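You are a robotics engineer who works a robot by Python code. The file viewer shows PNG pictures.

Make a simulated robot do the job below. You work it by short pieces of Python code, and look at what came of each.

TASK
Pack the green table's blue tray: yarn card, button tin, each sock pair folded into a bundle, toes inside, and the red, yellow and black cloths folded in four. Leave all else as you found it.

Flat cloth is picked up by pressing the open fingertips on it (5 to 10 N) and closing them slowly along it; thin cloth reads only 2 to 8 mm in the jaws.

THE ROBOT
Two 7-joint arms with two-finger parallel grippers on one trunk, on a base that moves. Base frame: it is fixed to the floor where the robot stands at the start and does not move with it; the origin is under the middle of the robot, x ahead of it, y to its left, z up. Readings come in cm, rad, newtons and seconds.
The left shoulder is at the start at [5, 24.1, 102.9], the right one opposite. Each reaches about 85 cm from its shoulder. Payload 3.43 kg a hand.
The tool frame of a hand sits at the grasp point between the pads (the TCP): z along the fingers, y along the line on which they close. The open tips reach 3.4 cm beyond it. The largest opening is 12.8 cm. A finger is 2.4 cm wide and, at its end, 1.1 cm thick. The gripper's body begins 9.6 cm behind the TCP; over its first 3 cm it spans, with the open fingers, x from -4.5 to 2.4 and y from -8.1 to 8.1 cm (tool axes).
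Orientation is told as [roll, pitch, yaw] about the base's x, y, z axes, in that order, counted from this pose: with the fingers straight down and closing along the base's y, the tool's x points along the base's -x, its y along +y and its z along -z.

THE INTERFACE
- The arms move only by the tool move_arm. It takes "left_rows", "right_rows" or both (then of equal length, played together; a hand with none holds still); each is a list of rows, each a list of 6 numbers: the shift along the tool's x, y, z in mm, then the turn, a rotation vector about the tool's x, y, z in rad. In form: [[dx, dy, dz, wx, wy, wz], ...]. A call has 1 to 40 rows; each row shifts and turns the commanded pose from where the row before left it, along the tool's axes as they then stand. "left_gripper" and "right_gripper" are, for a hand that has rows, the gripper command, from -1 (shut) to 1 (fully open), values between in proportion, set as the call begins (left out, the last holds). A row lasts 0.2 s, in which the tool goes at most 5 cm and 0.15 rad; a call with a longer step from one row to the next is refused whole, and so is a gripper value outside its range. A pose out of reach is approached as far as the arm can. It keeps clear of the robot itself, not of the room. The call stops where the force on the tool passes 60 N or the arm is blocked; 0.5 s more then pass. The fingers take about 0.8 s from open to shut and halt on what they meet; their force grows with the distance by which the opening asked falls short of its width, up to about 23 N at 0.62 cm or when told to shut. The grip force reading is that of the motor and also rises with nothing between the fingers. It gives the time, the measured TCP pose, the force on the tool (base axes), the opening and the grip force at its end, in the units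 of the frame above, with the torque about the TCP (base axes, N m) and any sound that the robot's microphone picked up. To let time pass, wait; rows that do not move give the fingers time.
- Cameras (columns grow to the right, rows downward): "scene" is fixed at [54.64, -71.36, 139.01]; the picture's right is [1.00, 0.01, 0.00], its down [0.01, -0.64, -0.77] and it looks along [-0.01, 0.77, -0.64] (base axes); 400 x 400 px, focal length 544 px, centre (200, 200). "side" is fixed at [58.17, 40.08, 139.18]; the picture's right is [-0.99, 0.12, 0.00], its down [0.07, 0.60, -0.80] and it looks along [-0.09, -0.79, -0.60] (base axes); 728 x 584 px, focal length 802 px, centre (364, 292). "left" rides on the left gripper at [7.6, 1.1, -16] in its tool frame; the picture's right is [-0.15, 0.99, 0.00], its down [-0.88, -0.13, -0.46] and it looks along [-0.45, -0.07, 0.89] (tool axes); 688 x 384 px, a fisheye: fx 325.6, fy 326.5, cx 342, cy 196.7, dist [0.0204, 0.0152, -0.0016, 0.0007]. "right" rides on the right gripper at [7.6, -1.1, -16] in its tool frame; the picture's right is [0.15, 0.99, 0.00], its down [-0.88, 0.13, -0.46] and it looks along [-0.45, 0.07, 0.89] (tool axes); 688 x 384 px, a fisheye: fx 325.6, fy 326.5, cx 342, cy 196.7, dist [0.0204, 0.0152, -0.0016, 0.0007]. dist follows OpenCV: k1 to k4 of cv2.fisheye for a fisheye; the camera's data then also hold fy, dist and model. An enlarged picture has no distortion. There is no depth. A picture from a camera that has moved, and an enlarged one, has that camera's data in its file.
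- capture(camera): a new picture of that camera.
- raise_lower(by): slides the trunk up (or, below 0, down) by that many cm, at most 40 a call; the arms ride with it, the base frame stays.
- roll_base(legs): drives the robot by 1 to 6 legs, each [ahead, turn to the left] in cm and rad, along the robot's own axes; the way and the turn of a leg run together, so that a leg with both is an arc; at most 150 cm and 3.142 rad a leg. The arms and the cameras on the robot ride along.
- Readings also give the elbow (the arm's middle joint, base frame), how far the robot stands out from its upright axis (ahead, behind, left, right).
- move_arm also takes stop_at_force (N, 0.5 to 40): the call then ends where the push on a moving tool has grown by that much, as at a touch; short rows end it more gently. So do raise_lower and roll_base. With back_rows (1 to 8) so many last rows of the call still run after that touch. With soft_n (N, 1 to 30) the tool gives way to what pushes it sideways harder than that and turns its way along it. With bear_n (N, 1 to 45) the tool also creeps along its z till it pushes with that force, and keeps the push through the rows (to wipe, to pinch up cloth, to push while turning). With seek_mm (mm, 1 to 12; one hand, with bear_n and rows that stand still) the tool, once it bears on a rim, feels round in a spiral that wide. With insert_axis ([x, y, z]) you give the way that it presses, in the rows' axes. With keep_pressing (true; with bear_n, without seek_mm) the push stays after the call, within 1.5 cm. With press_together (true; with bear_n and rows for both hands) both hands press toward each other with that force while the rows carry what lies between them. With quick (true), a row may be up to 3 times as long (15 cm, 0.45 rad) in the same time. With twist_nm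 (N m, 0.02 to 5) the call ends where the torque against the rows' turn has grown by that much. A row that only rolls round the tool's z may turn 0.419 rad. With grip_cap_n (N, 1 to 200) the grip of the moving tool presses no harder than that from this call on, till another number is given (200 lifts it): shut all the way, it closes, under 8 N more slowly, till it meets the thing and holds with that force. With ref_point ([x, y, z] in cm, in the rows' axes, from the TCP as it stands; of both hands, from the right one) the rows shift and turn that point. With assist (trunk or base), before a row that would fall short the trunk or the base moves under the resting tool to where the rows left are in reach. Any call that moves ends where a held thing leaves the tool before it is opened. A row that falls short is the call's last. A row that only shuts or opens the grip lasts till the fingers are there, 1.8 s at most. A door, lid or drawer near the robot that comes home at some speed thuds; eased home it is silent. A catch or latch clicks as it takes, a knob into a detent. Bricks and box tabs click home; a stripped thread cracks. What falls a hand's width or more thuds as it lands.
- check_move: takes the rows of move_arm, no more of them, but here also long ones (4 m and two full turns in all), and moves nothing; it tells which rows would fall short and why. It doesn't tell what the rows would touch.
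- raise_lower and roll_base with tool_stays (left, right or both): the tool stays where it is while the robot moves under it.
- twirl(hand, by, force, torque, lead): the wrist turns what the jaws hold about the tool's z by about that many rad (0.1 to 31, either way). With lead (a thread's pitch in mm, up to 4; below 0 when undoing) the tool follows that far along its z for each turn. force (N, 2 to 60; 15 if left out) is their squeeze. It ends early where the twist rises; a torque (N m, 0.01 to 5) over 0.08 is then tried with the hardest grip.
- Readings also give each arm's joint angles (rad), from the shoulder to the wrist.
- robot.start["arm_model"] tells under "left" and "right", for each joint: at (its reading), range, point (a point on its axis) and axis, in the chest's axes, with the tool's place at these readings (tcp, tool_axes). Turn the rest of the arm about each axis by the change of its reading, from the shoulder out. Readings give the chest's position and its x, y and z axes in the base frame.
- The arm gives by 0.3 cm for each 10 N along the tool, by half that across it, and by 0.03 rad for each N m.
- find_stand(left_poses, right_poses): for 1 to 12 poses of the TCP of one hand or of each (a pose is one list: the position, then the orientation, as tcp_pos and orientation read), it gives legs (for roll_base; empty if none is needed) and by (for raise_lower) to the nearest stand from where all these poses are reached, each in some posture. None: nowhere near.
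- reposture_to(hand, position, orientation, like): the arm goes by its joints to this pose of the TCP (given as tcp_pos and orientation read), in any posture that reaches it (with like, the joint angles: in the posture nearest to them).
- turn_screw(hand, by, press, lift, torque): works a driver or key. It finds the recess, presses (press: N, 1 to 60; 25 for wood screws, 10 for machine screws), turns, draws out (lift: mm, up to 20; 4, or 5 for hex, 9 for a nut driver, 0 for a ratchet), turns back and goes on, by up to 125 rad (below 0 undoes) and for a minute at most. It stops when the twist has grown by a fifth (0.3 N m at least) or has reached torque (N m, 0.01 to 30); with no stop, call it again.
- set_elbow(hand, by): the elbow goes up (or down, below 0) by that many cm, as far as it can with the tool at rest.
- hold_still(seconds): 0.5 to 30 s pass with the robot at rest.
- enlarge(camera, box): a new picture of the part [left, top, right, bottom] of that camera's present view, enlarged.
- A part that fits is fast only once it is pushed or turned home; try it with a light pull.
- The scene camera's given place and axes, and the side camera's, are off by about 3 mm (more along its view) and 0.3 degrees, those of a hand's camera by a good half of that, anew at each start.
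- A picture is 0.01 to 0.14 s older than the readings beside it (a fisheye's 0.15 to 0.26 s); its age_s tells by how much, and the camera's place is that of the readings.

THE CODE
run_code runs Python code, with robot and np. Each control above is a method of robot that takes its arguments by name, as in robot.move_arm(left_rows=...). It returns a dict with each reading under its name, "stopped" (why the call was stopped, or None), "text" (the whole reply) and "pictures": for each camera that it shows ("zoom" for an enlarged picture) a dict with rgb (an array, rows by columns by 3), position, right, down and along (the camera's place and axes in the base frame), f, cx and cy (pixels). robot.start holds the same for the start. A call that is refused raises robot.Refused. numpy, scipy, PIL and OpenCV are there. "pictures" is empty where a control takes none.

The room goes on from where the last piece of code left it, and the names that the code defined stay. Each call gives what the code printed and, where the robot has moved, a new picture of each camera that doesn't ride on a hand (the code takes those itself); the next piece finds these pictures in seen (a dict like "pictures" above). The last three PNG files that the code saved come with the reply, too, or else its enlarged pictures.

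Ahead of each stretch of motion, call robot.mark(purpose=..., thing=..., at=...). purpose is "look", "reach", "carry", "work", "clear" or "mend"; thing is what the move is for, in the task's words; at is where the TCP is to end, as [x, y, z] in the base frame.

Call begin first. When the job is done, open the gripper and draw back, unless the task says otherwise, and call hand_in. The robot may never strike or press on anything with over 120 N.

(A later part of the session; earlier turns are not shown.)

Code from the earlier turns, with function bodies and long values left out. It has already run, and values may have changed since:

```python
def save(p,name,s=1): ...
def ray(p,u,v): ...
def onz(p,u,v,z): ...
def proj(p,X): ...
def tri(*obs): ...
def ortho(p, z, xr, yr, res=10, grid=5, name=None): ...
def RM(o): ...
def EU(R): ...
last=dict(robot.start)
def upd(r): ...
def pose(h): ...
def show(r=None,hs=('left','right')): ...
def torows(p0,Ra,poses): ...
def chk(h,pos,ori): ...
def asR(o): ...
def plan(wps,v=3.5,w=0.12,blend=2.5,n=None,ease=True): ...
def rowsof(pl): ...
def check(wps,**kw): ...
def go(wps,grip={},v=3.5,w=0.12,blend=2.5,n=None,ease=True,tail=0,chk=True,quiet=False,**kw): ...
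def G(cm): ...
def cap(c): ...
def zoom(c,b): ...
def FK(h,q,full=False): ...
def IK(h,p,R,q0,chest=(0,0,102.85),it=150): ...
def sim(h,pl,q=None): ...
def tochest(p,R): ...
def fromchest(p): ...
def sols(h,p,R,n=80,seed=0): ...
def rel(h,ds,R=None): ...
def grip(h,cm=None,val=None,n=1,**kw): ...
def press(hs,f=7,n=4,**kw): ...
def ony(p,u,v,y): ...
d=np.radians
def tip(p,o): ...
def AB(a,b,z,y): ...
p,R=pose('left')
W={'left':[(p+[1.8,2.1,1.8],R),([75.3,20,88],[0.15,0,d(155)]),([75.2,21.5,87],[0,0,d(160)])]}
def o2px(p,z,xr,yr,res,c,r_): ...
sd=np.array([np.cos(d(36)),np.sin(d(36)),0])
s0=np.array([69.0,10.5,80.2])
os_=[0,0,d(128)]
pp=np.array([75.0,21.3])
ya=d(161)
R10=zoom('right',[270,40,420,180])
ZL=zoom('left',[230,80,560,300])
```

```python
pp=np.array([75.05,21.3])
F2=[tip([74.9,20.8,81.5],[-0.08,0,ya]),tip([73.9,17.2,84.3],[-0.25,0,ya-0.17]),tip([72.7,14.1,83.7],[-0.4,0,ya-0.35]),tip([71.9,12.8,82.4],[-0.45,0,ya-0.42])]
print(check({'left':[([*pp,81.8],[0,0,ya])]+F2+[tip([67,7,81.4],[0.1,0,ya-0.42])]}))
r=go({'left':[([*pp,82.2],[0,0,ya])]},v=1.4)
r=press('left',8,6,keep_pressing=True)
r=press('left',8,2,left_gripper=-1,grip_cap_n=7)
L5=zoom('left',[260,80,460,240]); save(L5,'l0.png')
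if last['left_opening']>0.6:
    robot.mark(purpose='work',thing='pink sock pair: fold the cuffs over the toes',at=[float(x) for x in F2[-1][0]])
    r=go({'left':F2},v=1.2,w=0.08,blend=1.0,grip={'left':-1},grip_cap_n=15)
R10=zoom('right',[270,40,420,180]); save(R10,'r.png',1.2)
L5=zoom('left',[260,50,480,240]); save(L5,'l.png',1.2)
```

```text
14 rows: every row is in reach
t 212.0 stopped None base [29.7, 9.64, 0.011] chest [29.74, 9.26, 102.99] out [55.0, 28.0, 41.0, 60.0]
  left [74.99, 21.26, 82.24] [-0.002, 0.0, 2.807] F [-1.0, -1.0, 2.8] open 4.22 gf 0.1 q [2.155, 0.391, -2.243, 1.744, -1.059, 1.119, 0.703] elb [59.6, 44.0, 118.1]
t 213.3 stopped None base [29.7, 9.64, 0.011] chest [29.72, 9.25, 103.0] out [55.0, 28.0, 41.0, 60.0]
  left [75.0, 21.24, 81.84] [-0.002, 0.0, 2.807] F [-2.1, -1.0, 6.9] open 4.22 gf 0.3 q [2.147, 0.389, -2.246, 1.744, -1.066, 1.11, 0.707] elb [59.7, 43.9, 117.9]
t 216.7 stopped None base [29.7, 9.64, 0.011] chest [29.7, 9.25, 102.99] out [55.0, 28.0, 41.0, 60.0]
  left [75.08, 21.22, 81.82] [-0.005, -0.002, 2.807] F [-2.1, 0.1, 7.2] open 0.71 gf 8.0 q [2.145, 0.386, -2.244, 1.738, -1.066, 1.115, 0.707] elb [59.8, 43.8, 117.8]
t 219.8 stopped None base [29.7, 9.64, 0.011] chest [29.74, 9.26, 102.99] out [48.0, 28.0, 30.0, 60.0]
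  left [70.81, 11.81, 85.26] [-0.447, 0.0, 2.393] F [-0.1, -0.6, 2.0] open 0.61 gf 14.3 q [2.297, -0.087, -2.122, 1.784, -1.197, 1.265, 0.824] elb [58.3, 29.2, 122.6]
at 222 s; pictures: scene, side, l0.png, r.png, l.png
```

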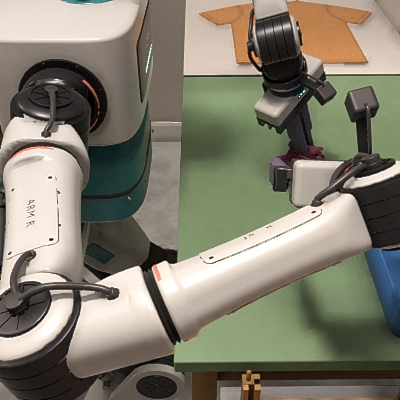

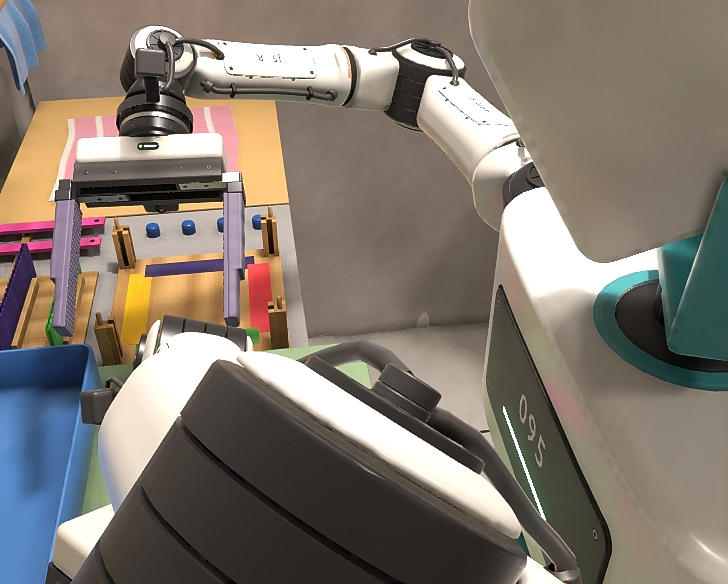

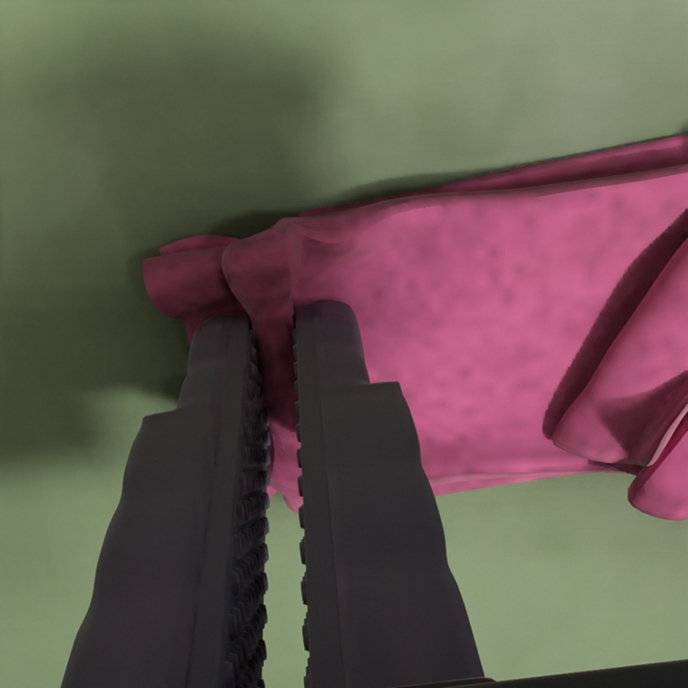

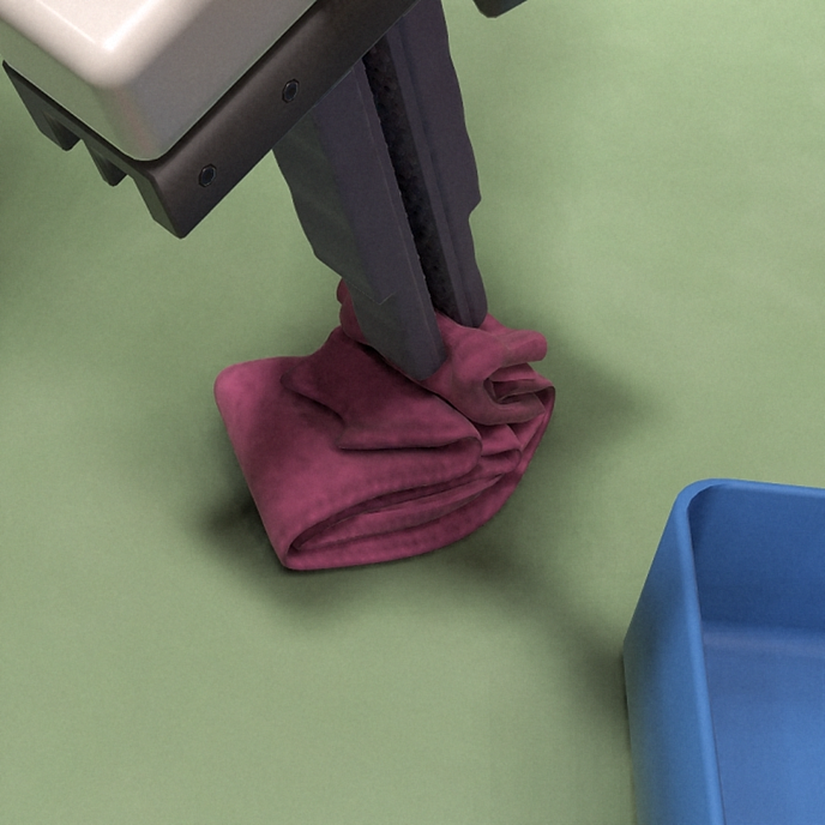

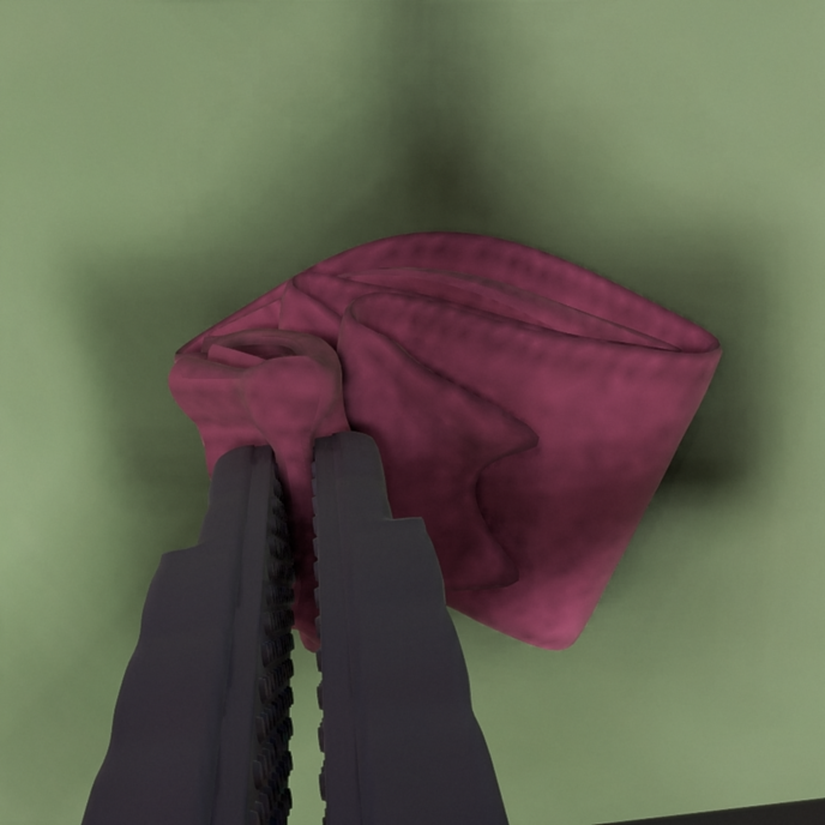

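```python
fw=np.array([np.cos(d(224)),np.sin(d(224)),0]); ob=[-0.2,0,d(137)]
p,R=pose('left'); t0=p+3.4*R[:,2]; print(t0)
r=go({'left':[tip(t0+fw*1.5+[0,0,-0.3],ob)]},v=0.5,w=0.07,grip={'left':G(3.2)},grip_cap_n=200)
R10=zoom('right',[270,40,420,180]); save(R10,'r0.png',1.0)
ob=[0.1,0,d(137)]
p,R=pose('left'); t1=p+3.4*R[:,2]; print(t1); t1[2]=81.6
r=go({'left':[tip(t1-fw*0.2,ob),tip(t1+fw*1.5,ob),tip(t1+fw*3.2+[0,0,-0.25],ob)]},v=0.6,w=0.08,blend=0.4)
R10=zoom('right',[270,40,420,180]); save(R10,'r.png',1.2)
L5=zoom('left',[220,50,440,240]); save(L5,'l.png',1.2)
```

```text
[71.81 12.89 82.19]
t 223.2 stopped None base [29.7, 9.64, 0.011] chest [29.74, 9.27, 102.98] out [48.0, 28.0, 31.0, 60.0]
  left [70.29, 11.27, 85.24] [-0.206, 0.005, 2.386] F [-1.0, 0.1, 0.4] open 3.2 gf 0.0 q [2.234, 0.068, -2.082, 1.777, -1.112, 1.203, 0.679] elb [59.6, 34.0, 121.3]
[70.78 11.76 81.91]
t 226.0 stopped None base [29.7, 9.64, 0.011] chest [29.74, 9.26, 102.98] out [48.0, 28.0, 35.0, 60.0]
  left [68.64, 9.81, 84.71] [0.099, -0.002, 2.393] F [-0.4, 1.2, 2.5] open 3.23 gf 0.4 q [2.103, 0.22, -2.011, 1.749, -0.988, 1.162, 0.532] elb [61.4, 38.6, 117.8]
at 226 s; pictures: scene, side, r0.png, r.png, l.png
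```

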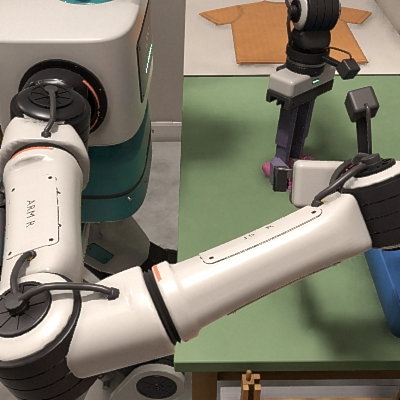

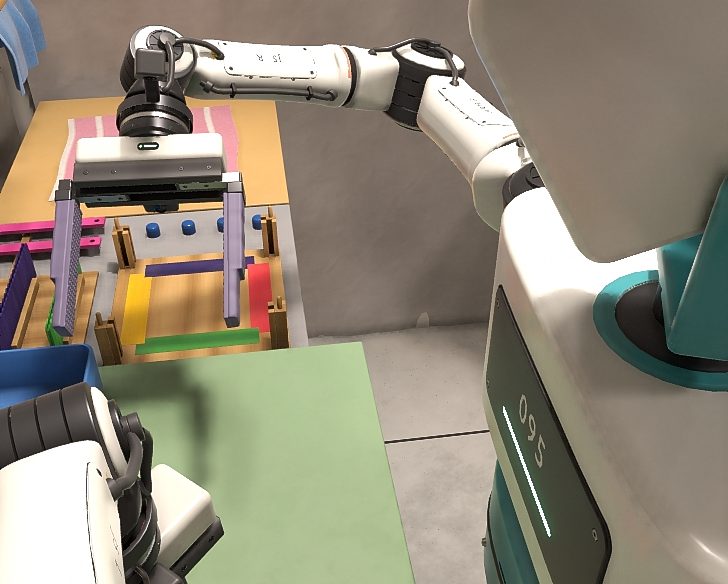

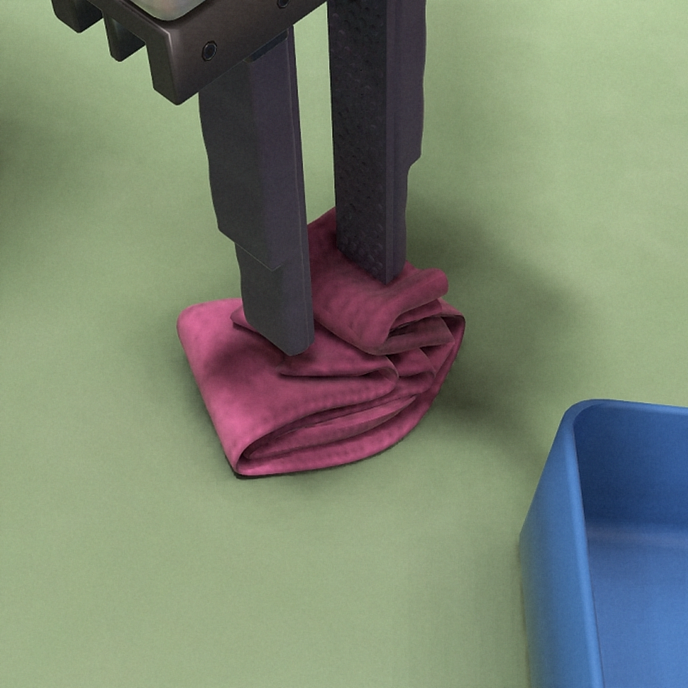

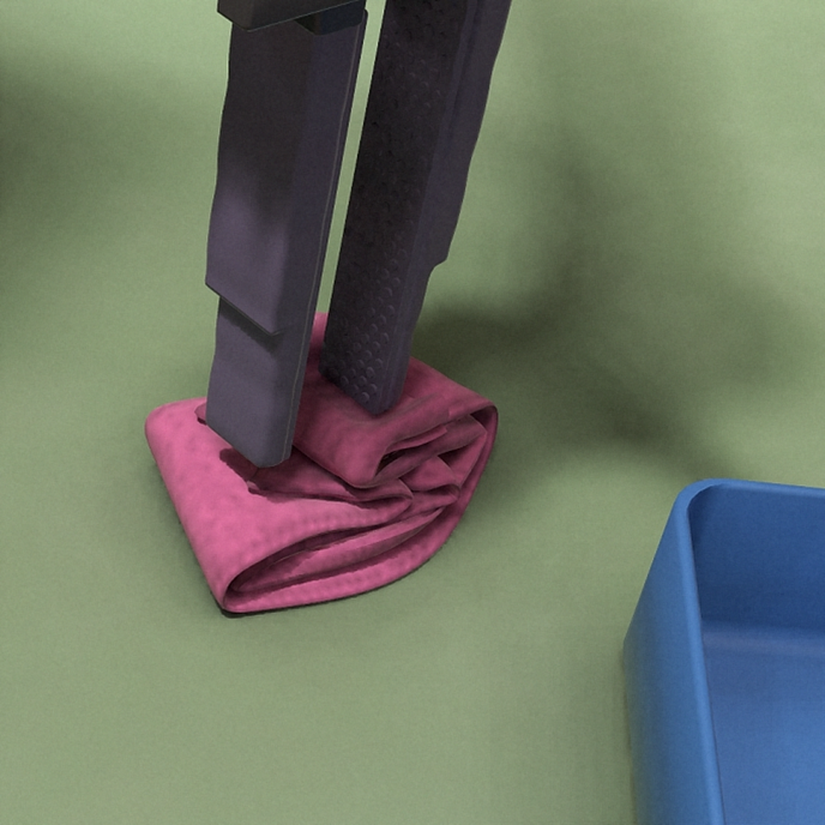

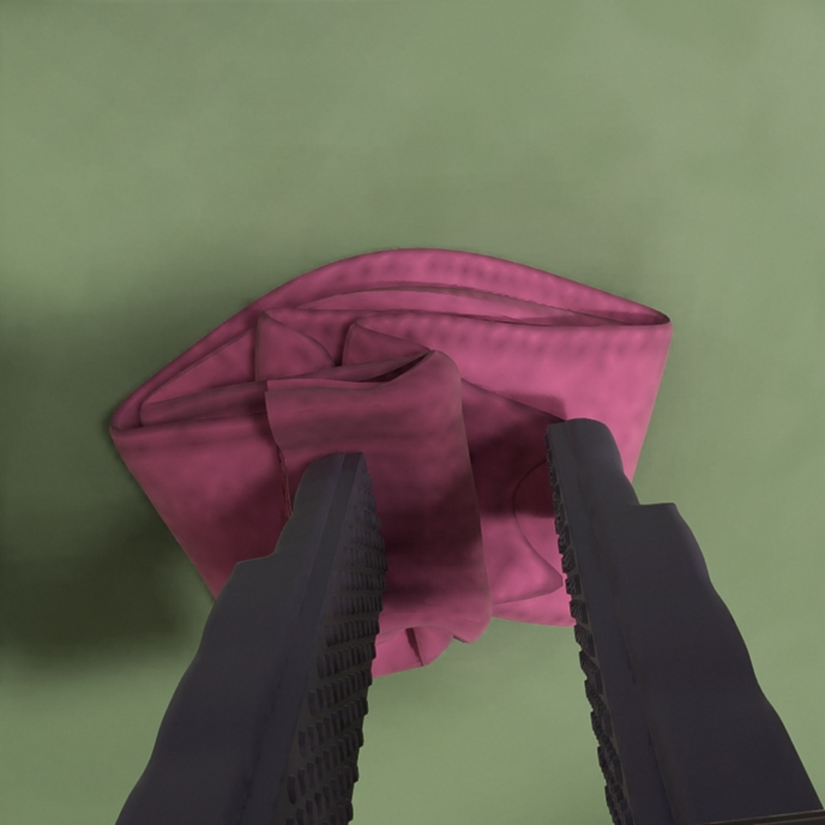

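```python
robot.mark(purpose='mend',thing='cuffs of the pink sock pair',at=[71.5,12.5,87])
p,R=pose('left'); t2=p+3.4*R[:,2]; print(t2)
ob=[0.0,0,d(137)]
r=go({'left':[tip(t2+[0,0,2.4],ob),tip(t2-fw*3+[0,0,2.8],ob)]},v=1.2,blend=0.8,grip={'left':G(7)})
R10=zoom('right',[280,60,400,170]); save(R10,'r.png',1.2)
L5=zoom('left',[260,90,440,250]); save(L5,'l.png',1.2)
S1=zoom('scene',[240,120,330,200]); save(S1,'s.png',2)
```

```text
[68.41  9.57 81.33]
t 227.9 stopped None base [29.7, 9.64, 0.011] chest [29.74, 9.25, 102.97] out [48.0, 28.0, 35.0, 60.0]
  left [70.57, 11.67, 87.49] [0.01, 0.0, 2.386] F [-1.4, -1.7, 2.8] open 7.0 gf 0.1 q [2.183, 0.22, -2.025, 1.719, -0.981, 1.232, 0.494] elb [60.1, 38.6, 119.9]
at 228 s; pictures: scene, side, r.png, l.png, s.png
```

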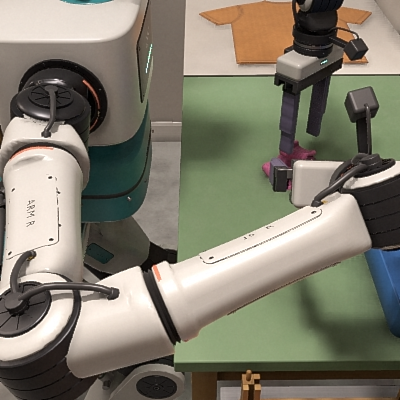

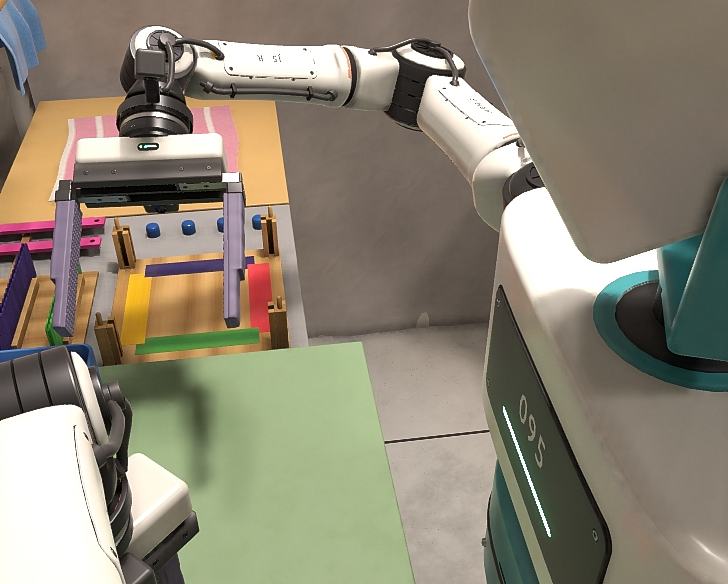

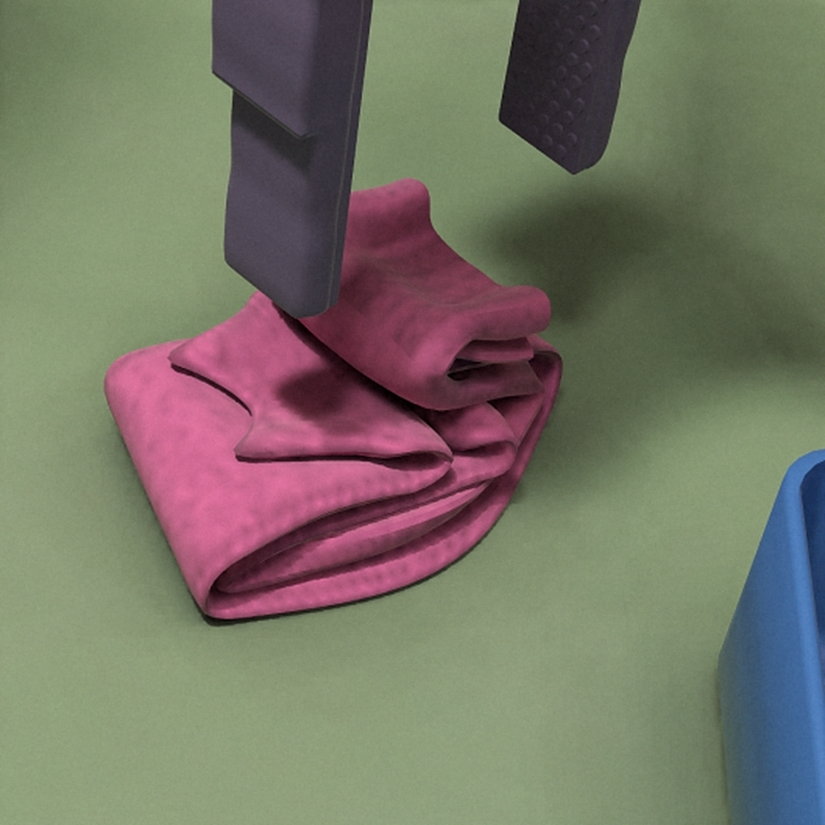

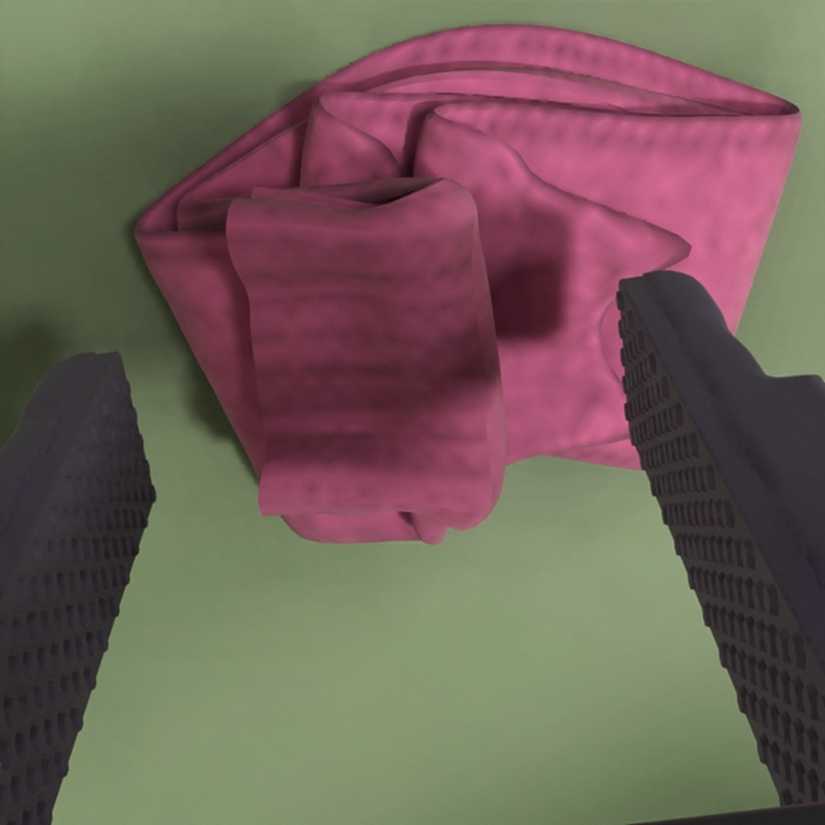

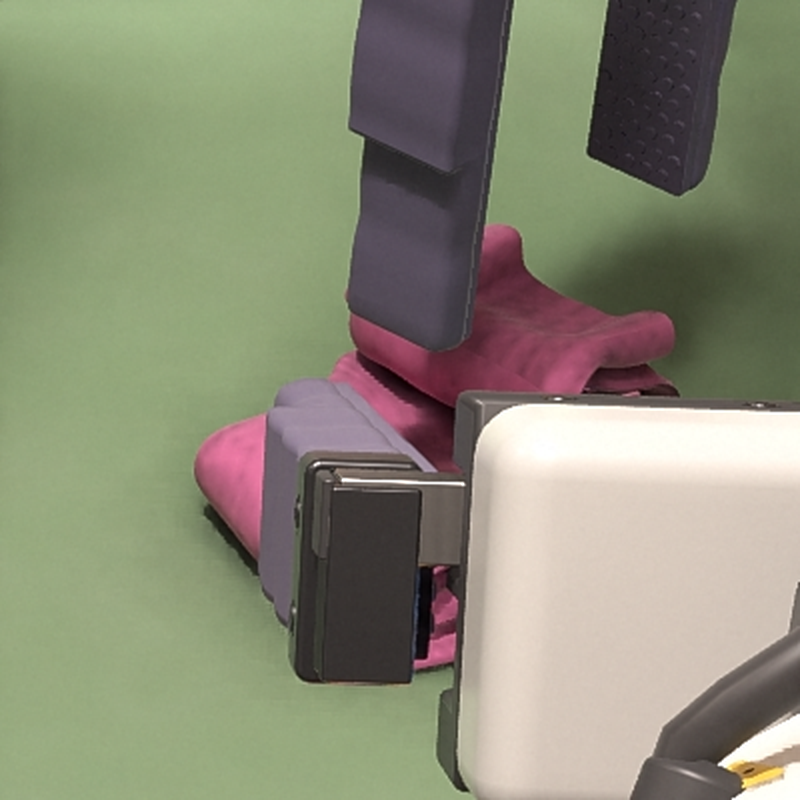

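```python
lat=np.array([np.cos(d(317)),np.sin(d(317)),0]); fw=np.array([np.cos(d(227)),np.sin(d(227)),0]); c0=np.array([70.57,11.67,0])
for n,a,b in [('Bcuff out',(228,208),(549,312)),('Bcuff in',(260,513),(424,186)),('ridge out',(465,190),(425,400)),('Acuff out',(252,190),(533,347)),('tip1',(692,247),(236,457)),('crease2',(137,232),(560,362)),('E',(800,112),(205,605))]:
    X,e=tri((L5,a[0]/1.2,a[1]/1.2),(R10,b[0]/1.2,b[1]/1.2)); print(n,X,e,'fw %.1f lat %.1f'%((X-c0)@fw,(X-c0)@lat))
```

```text
Bcuff out [73.7  11.13 82.41] [0.03, 0.03] fw -1.7 lat 2.7
Bcuff in [70.6  14.73 82.65] [0.19, 0.19] fw -2.3 lat -2.1
ridge out [71.05  8.8  81.63] [0.08, 0.08] fw 1.8 lat 2.3
Acuff out [73.5  10.88 81.61] [0.05, 0.05] fw -1.4 lat 2.7
tip1 [67.23  7.37 80.67] [0.01, 0.01] fw 5.4 lat 0.5
crease2 [74.48 13.2  79.33] [0.01, 0.01] fw -3.8 lat 1.8
E [66.85  4.67 78.95] [0.03, 0.03] fw 7.7 lat 2.1
at 228 s; pictures: none, as the robot has not moved
```

```python
ob=[0,0,d(137)]
def Q(f_,z,l=0.0): 
    X=c0+fw*f_+lat*l; X[2]=z; return tip(X,ob)
hw=4.5
robot.mark(purpose='work',thing='pink sock pair: tuck the toes in',at=[float(x) for x in Q(1.8-hw,79.8,-0.7)[0]])
r=go({'left':[Q(3.7-hw,81.5,-0.7)]},v=1.2,grip={'left':G(9)})
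r=go({'left':[Q(3.7-hw,79.8,-0.7),Q(1.7-hw,79.8,-0.7),Q(1.9-hw,81.7,-0.5)]},v=0.7,blend=0.3)
R10=zoom('right',[280,60,400,170]); save(R10,'r0.png',1.0)
robot.mark(purpose='work',thing='pink sock pair: turn the cuffs over the toes',at=[float(x) for x in Q(6.3+hw,81.4,0.2)[0]])
r=go({'left':[Q(-3.2+hw,81.5,0.2)]},v=1.2)
L5=zoom('left',[220,90,440,250]); save(L5,'l.png',1.0)
R10=zoom('right',[280,60,400,170]); save(R10,'r.png',1.2)
```

```text
t 229.2 stopped None base [29.7, 9.64, 0.011] chest [29.74, 9.27, 102.98] out [48.0, 28.0, 36.0, 60.0]
  left [70.61, 12.78, 84.88] [-0.002, 0.0, 2.395] F [-1.5, -0.7, 2.3] open 9.01 gf 0.0 q [2.154, 0.234, -2.068, 1.763, -1.038, 1.178, 0.522] elb [60.6, 39.0, 119.0]
t 231.8 stopped None base [29.7, 9.64, 0.011] chest [29.74, 9.26, 102.98] out [49.0, 28.0, 37.0, 60.0]
  left [72.01, 13.89, 85.14] [-0.002, 0.0, 2.395] F [-0.9, -0.3, 0.1] open 9.01 gf 0.0 q [2.143, 0.26, -2.072, 1.731, -1.044, 1.203, 0.475] elb [60.6, 39.9, 118.6]
t 233.4 stopped None base [29.7, 9.64, 0.011] chest [29.74, 9.26, 102.98] out [48.0, 28.0, 34.0, 60.0]
  left [69.83, 10.62, 84.86] [-0.004, 0.0, 2.386] F [-0.5, 0.2, 1.8] open 9.01 gf 0.1 q [2.143, 0.178, -2.039, 1.744, -1.035, 1.183, 0.559] elb [60.9, 37.3, 118.9]
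at 233 s; pictures: scene, side, r0.png, l.png, r.png
```

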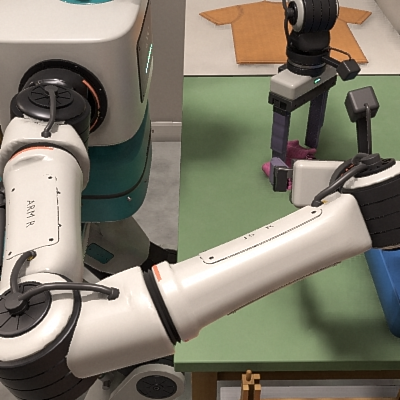

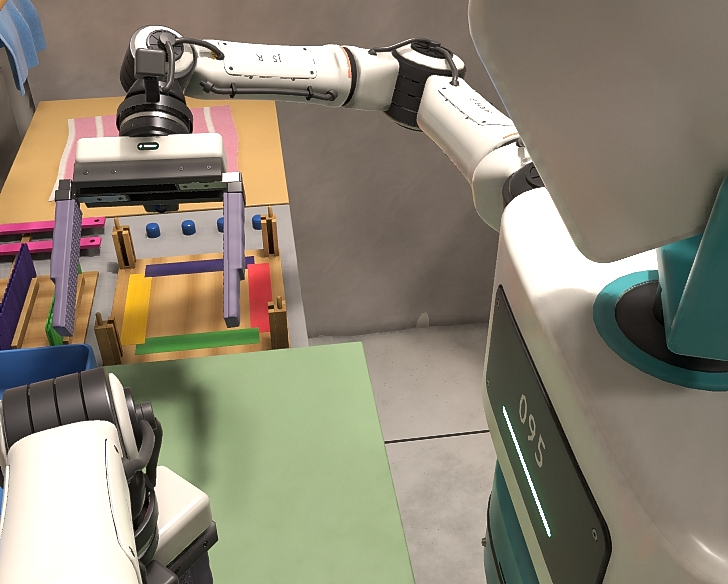

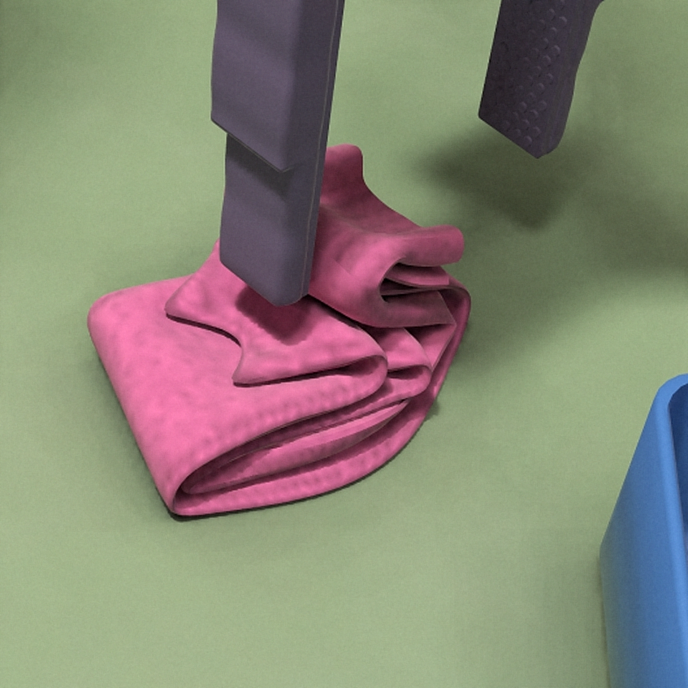

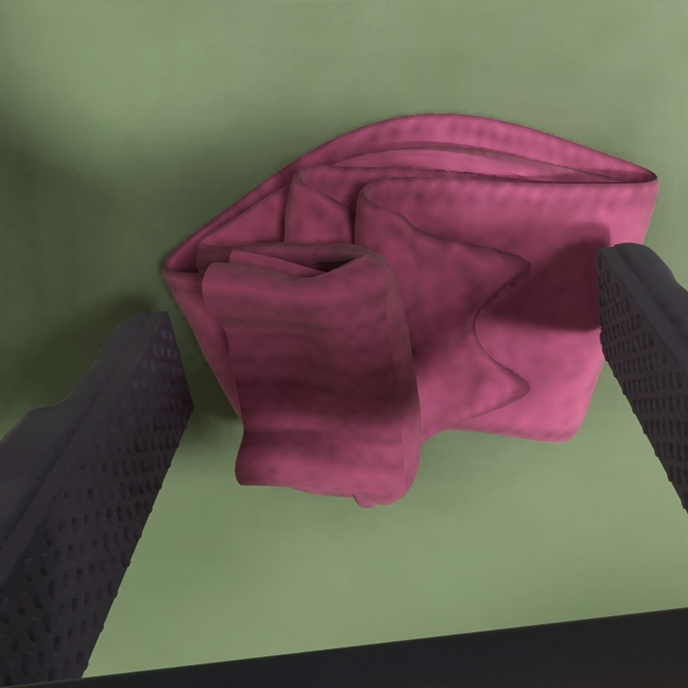

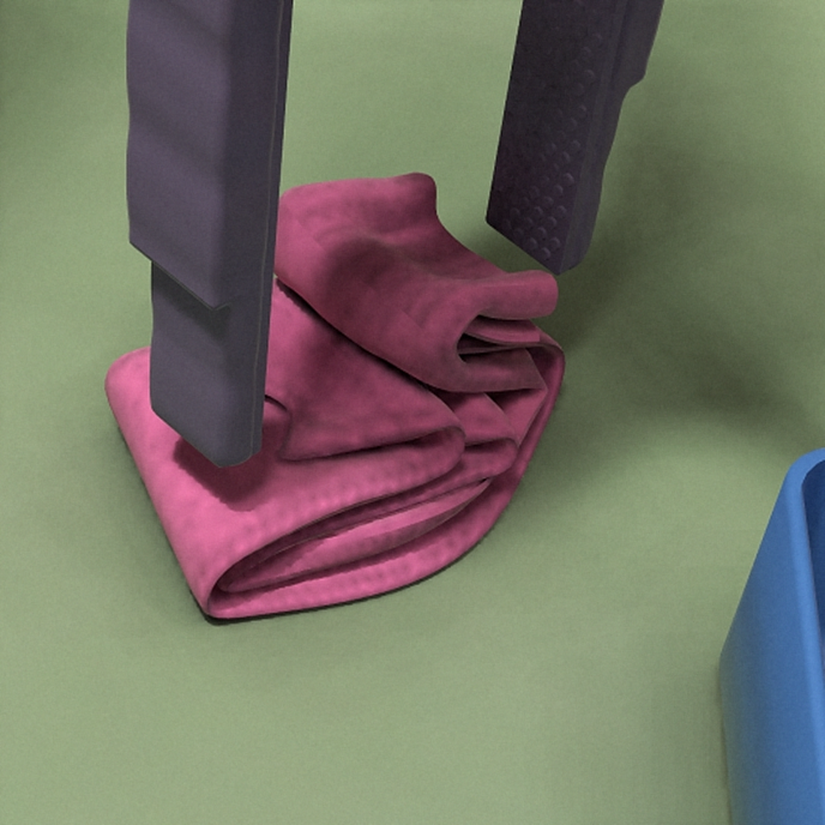

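```python
r=go({'left':[Q(-2.6+hw,81.15,0.1),Q(-0.5+hw,81.5,0.1),Q(1.5+hw,81.8,0.2)]},v=0.6,blend=0.4)
L5=zoom('left',[200,90,420,250]); save(L5,'l.png',1.0)
R10=zoom('right',[280,60,400,170]); save(R10,'r.png',1.2)
```

```text
t 235.9 stopped None base [29.7, 9.64, 0.011] chest [29.74, 9.25, 102.98] out [48.0, 28.0, 31.0, 60.0]
  left [66.66, 7.06, 85.21] [0.004, -0.002, 2.393] F [0.9, 0.7, 1.6] open 9.01 gf 0.0 q [2.161, 0.089, -1.988, 1.761, -1.007, 1.168, 0.668] elb [60.8, 34.5, 119.6]
at 236 s; pictures: scene, side, l.png, r.png
```

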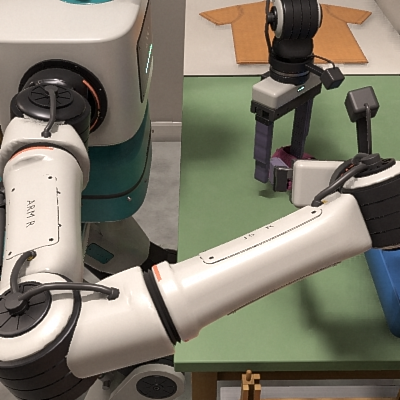

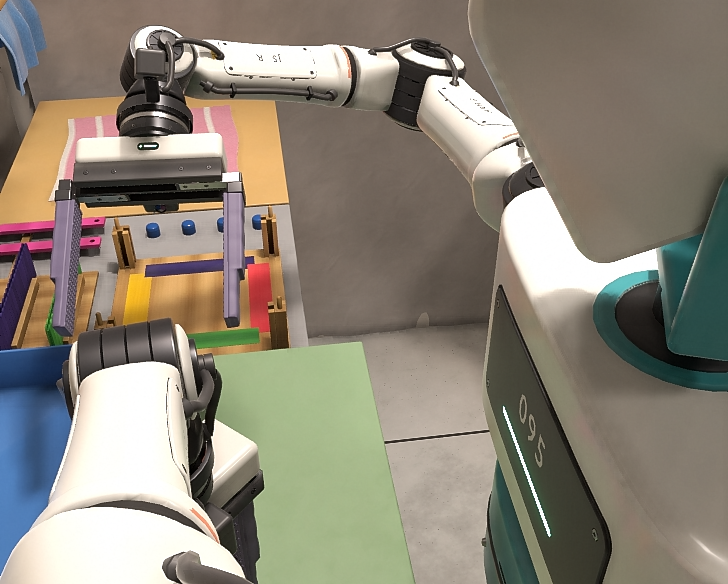

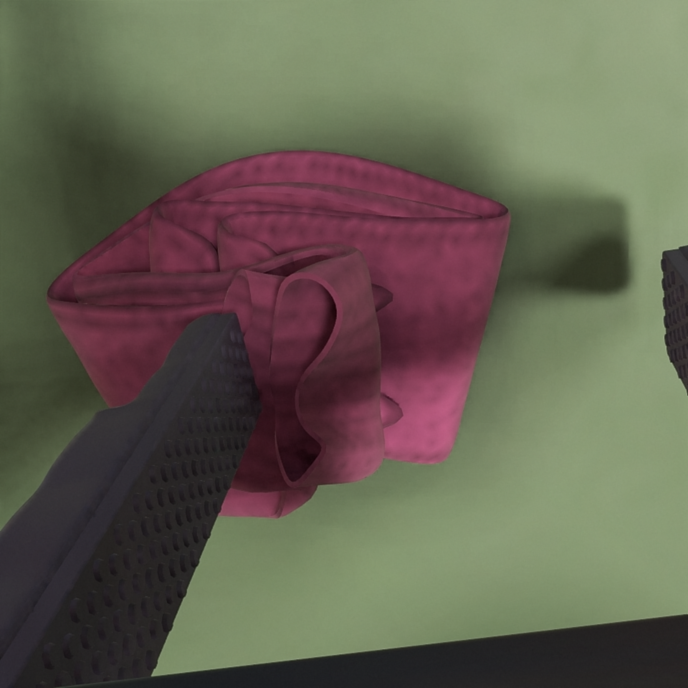

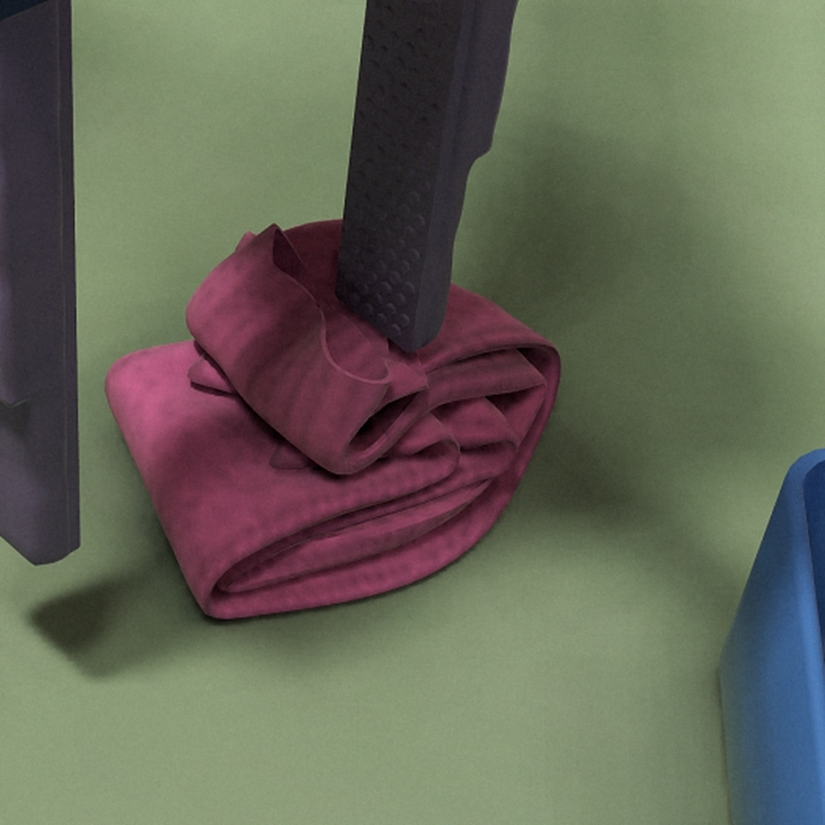

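```python
r=go({'left':[Q(3.8+hw,81.7,0.2),Q(6.3+hw,81.4,0.2)]},v=0.8,blend=0.4)
robot.mark(purpose='reach',thing='pink sock bundle',at=[70,10.5,81.7])
og=[0,0.45,d(47)]
r=go({'left':[Q(6.3+hw,85,0.2),([69.5,10.5,89.5],og)]},v=2.2,w=0.12,blend=1.5,grip={'left':G(11)})
R10=zoom('right',[280,60,400,170]); save(R10,'r.png',1.2)
ZL=zoom('left',[250,70,440,260]); a=ortho(ZL,80.5,(60,80),(0,20),res=40,grid=2,name='o1.png')
```

```text
t 238.0 stopped None base [29.7, 9.64, 0.011] chest [29.74, 9.26, 103.05] out [48.0, 28.0, 30.0, 60.0]
  left [63.37, 3.65, 84.83] [0.004, 0.0, 2.393] F [-1.6, -0.5, 1.2] open 9.01 gf 0.0 q [2.185, -0.019, -1.962, 1.768, -0.979, 1.127, 0.768] elb [60.3, 31.2, 120.3]
t 241.9 stopped None base [29.7, 9.64, 0.011] chest [29.75, 9.27, 102.96] out [52.0, 28.0, 41.0, 60.0]
  left [69.41, 10.54, 89.48] [-0.005, 0.447, 0.817] F [-0.5, -2.3, 2.2] open 11.02 gf 0.1 q [1.784, 0.435, -1.609, 1.611, -0.967, 1.431, -1.173] elb [62.8, 44.9, 109.0]
at 242 s; pictures: scene, side, r.png, o1.png
```

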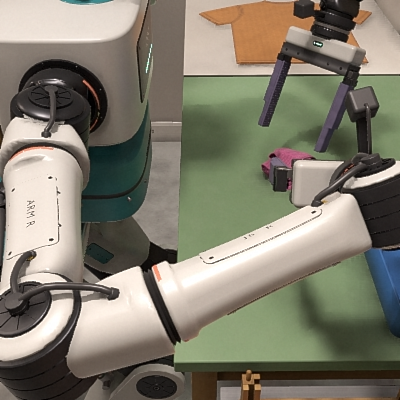

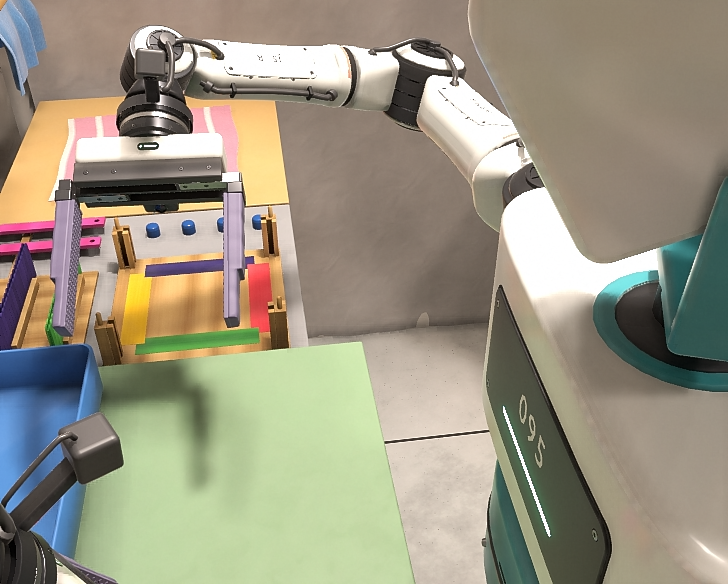

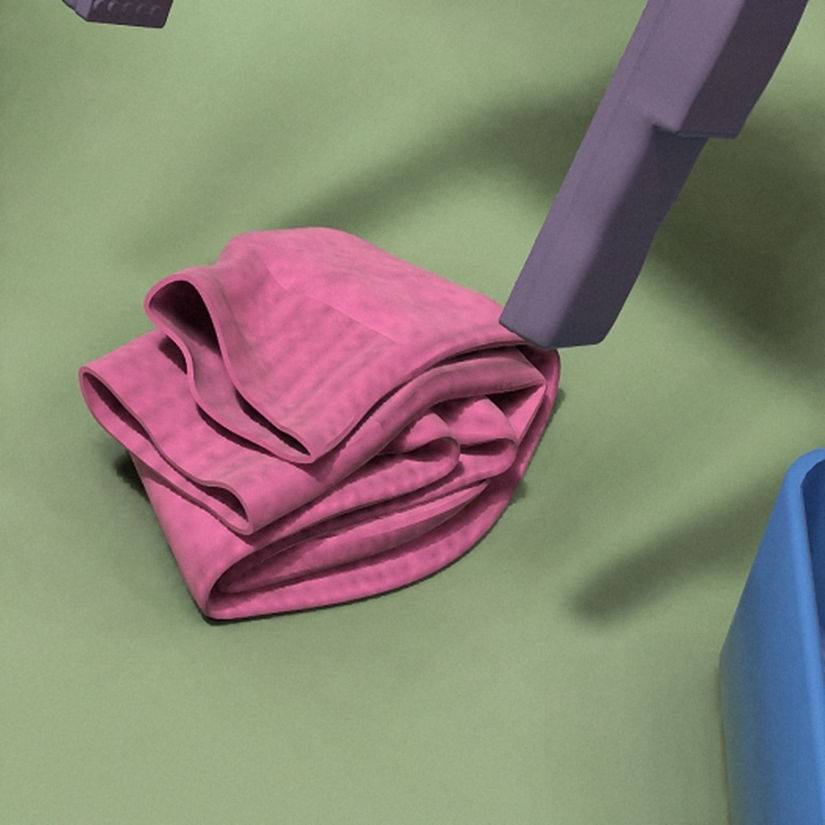

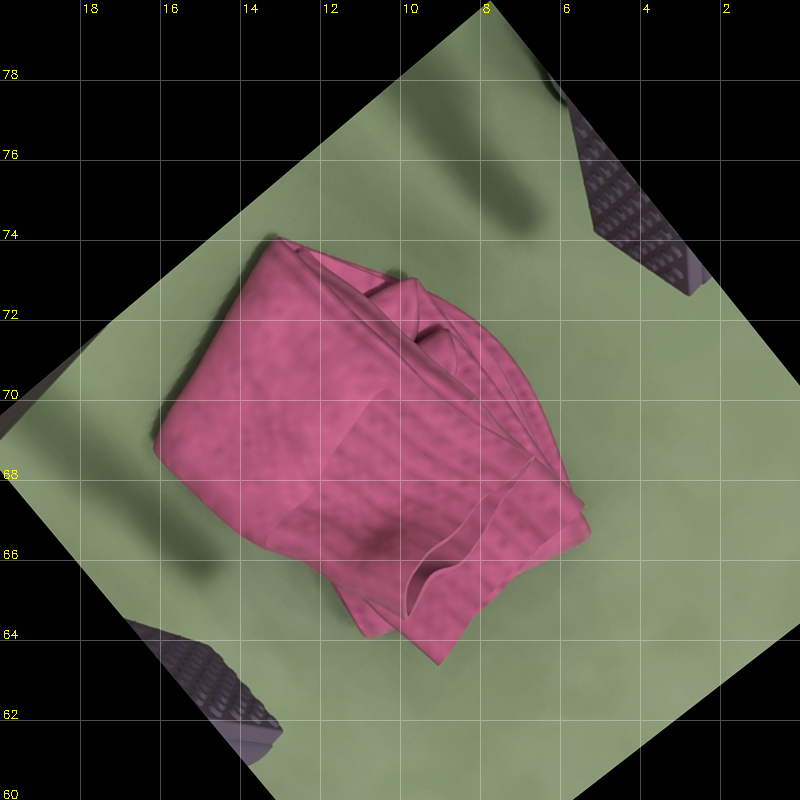

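```python
pg=np.array([69.75,11.2,81.68]); op=[0,0.45,d(90)]; pl=np.array([85.9,0.5,82.15])
print(check({'left':[(pg,og),(pg+[1,0,9.5],og),([84,2,91.5],op),(pl,op)]}))
r=go({'left':[(pg,og)]},v=2.2,grip={'left':G(10.4)})
r=grip('left',3.0,grip_cap_n=10)
robot.mark(purpose='carry',thing='pink sock bundle',at=[float(x) for x in pl])
r=go({'left':[(pg+[0,0,4],og),(pg+[2.5,-1.5,9.7],[0,0.45,d(54)])]},v=1.6,w=0.08)
L5=zoom('left',[230,60,460,270]); save(L5,'l.png')
R10=zoom('right',[280,10,420,150]); save(R10,'r.png',1.2)
```

```text
16 rows: every row is in reach
t 243.5 stopped None base [29.7, 9.64, 0.011] chest [29.74, 9.25, 102.97] out [53.0, 28.0, 42.0, 60.0]
  left [69.74, 11.18, 81.71] [0.003, 0.443, 0.82] F [0.0, 0.0, 2.8] open 10.4 gf 0.0 q [1.672, 0.449, -1.702, 1.634, -1.065, 1.314, -1.229] elb [63.2, 45.29, 105.6]
t 247.9 stopped None base [29.7, 9.64, 0.011] chest [29.73, 9.26, 102.97] out [53.0, 28.0, 42.0, 60.0]
  left [69.77, 11.19, 81.77] [0.005, 0.449, 0.82] F [0.0, -1.2, 1.8] open 2.82 gf 2.1 q [1.67, 0.447, -1.7, 1.628, -1.061, 1.318, -1.232] elb [63.2, 45.2, 105.6]
t 250.7 stopped None base [29.7, 9.64, 0.011] chest [29.74, 9.26, 103.05] out [54.0, 28.0, 40.0, 60.0]
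  left [72.21, 9.68, 91.29] [0.002, 0.45, 0.941] F [-0.2, -0.3, 0.1] open 2.99 gf 0.9 q [1.819, 0.396, -1.62, 1.501, -0.942, 1.433, -1.115] elb [63.0, 43.7, 110.2]
at 251 s; pictures: scene, side, l.png, r.png
```

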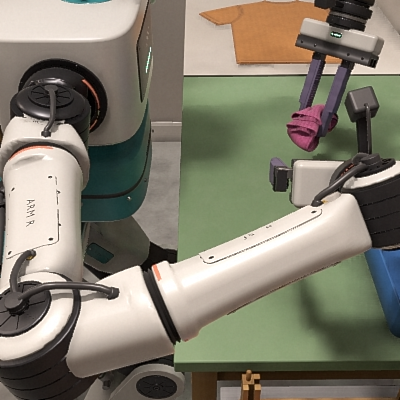

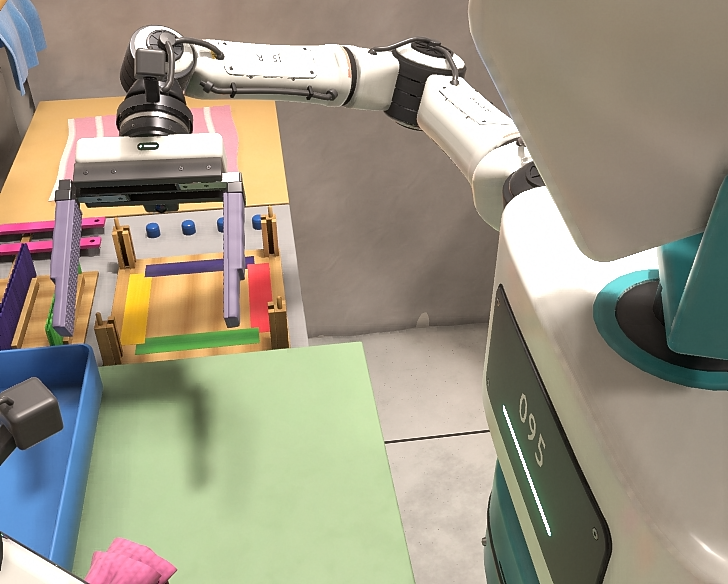

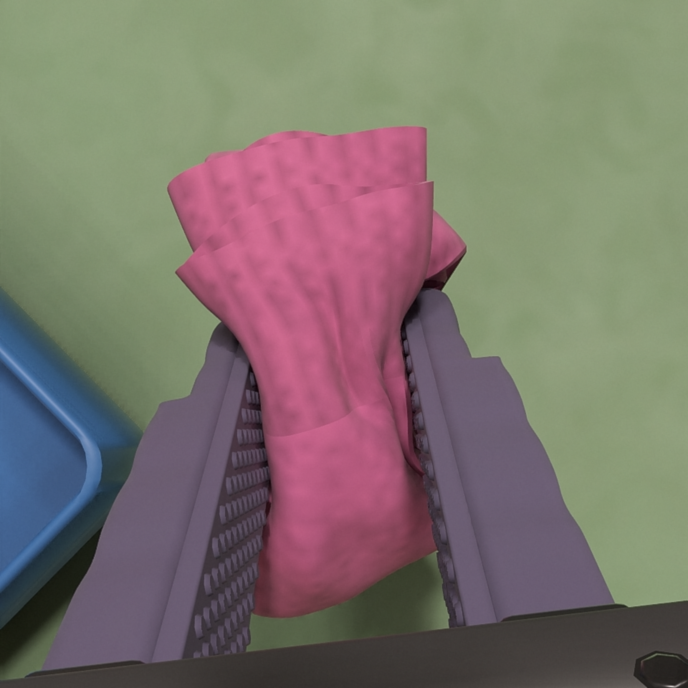

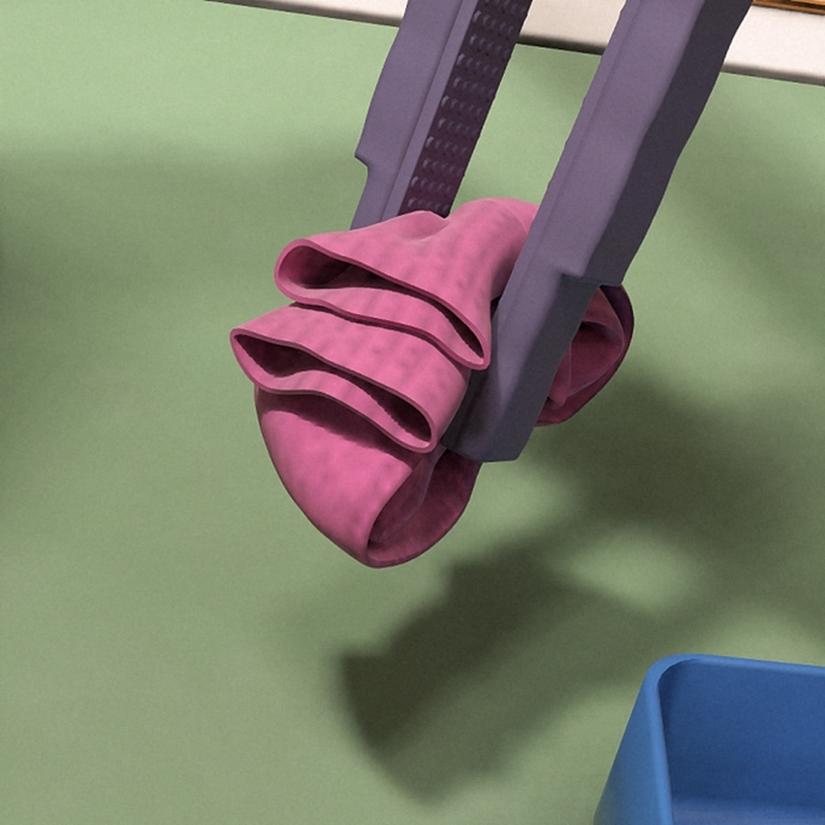

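```python
r=go({'left':[([84.5,1.5,91.5],op),(pl+[0,0,3],op),(pl,op)]},v=2.2,w=0.1,blend=2)
L6=cap('left'); save(L6,'l0.png',1.2)
robot.mark(purpose='clear',thing='pink sock bundle',at=[85,3,91])
r=grip('left',7.4,grip_cap_n=200)
r=go({'left':[(pl+[0,0.3,4],op),([85,3,91],op)]},v=2)
L6=cap('left'); save(L6,'l.png',1.5)
R10=zoom('right',[400,110,600,290]); save(R10,'r.png',1.3)
```

```text
t 254.1 stopped None base [29.7, 9.64, 0.011] chest [29.73, 9.26, 102.96] out [63.0, 28.0, 30.0, 60.0]
  left [85.97, 0.53, 82.27] [-0.002, 0.449, 1.576] F [-1.4, -0.5, 2.0] open 2.96 gf 0.6 q [1.681, 0.033, -1.772, 0.948, -1.061, 1.134, -0.761] elb [65.5, 32.7, 106.0]
t 255.2 stopped None base [29.7, 9.64, 0.011] chest [29.74, 9.26, 102.96] out [63.0, 28.0, 30.0, 60.0]
  left [85.97, 0.56, 82.28] [-0.002, 0.449, 1.576] F [-1.0, -1.0, 1.4] open 7.34 gf 0.0 q [1.681, 0.035, -1.772, 0.951, -1.063, 1.134, -0.759] elb [65.5, 32.7, 106.0]
t 257.3 stopped None base [29.7, 9.64, 0.011] chest [29.74, 9.26, 102.96] out [62.0, 28.0, 32.0, 60.0]
  left [84.99, 3.0, 90.96] [-0.002, 0.449, 1.567] F [0.1, -0.4, 0.7] open 7.34 gf 0.0 q [1.822, 0.119, -1.702, 1.028, -1.018, 1.267, -0.719] elb [64.7, 35.3, 110.4]
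at 257 s; pictures: scene, side, l0.png, l.png, r.png
```

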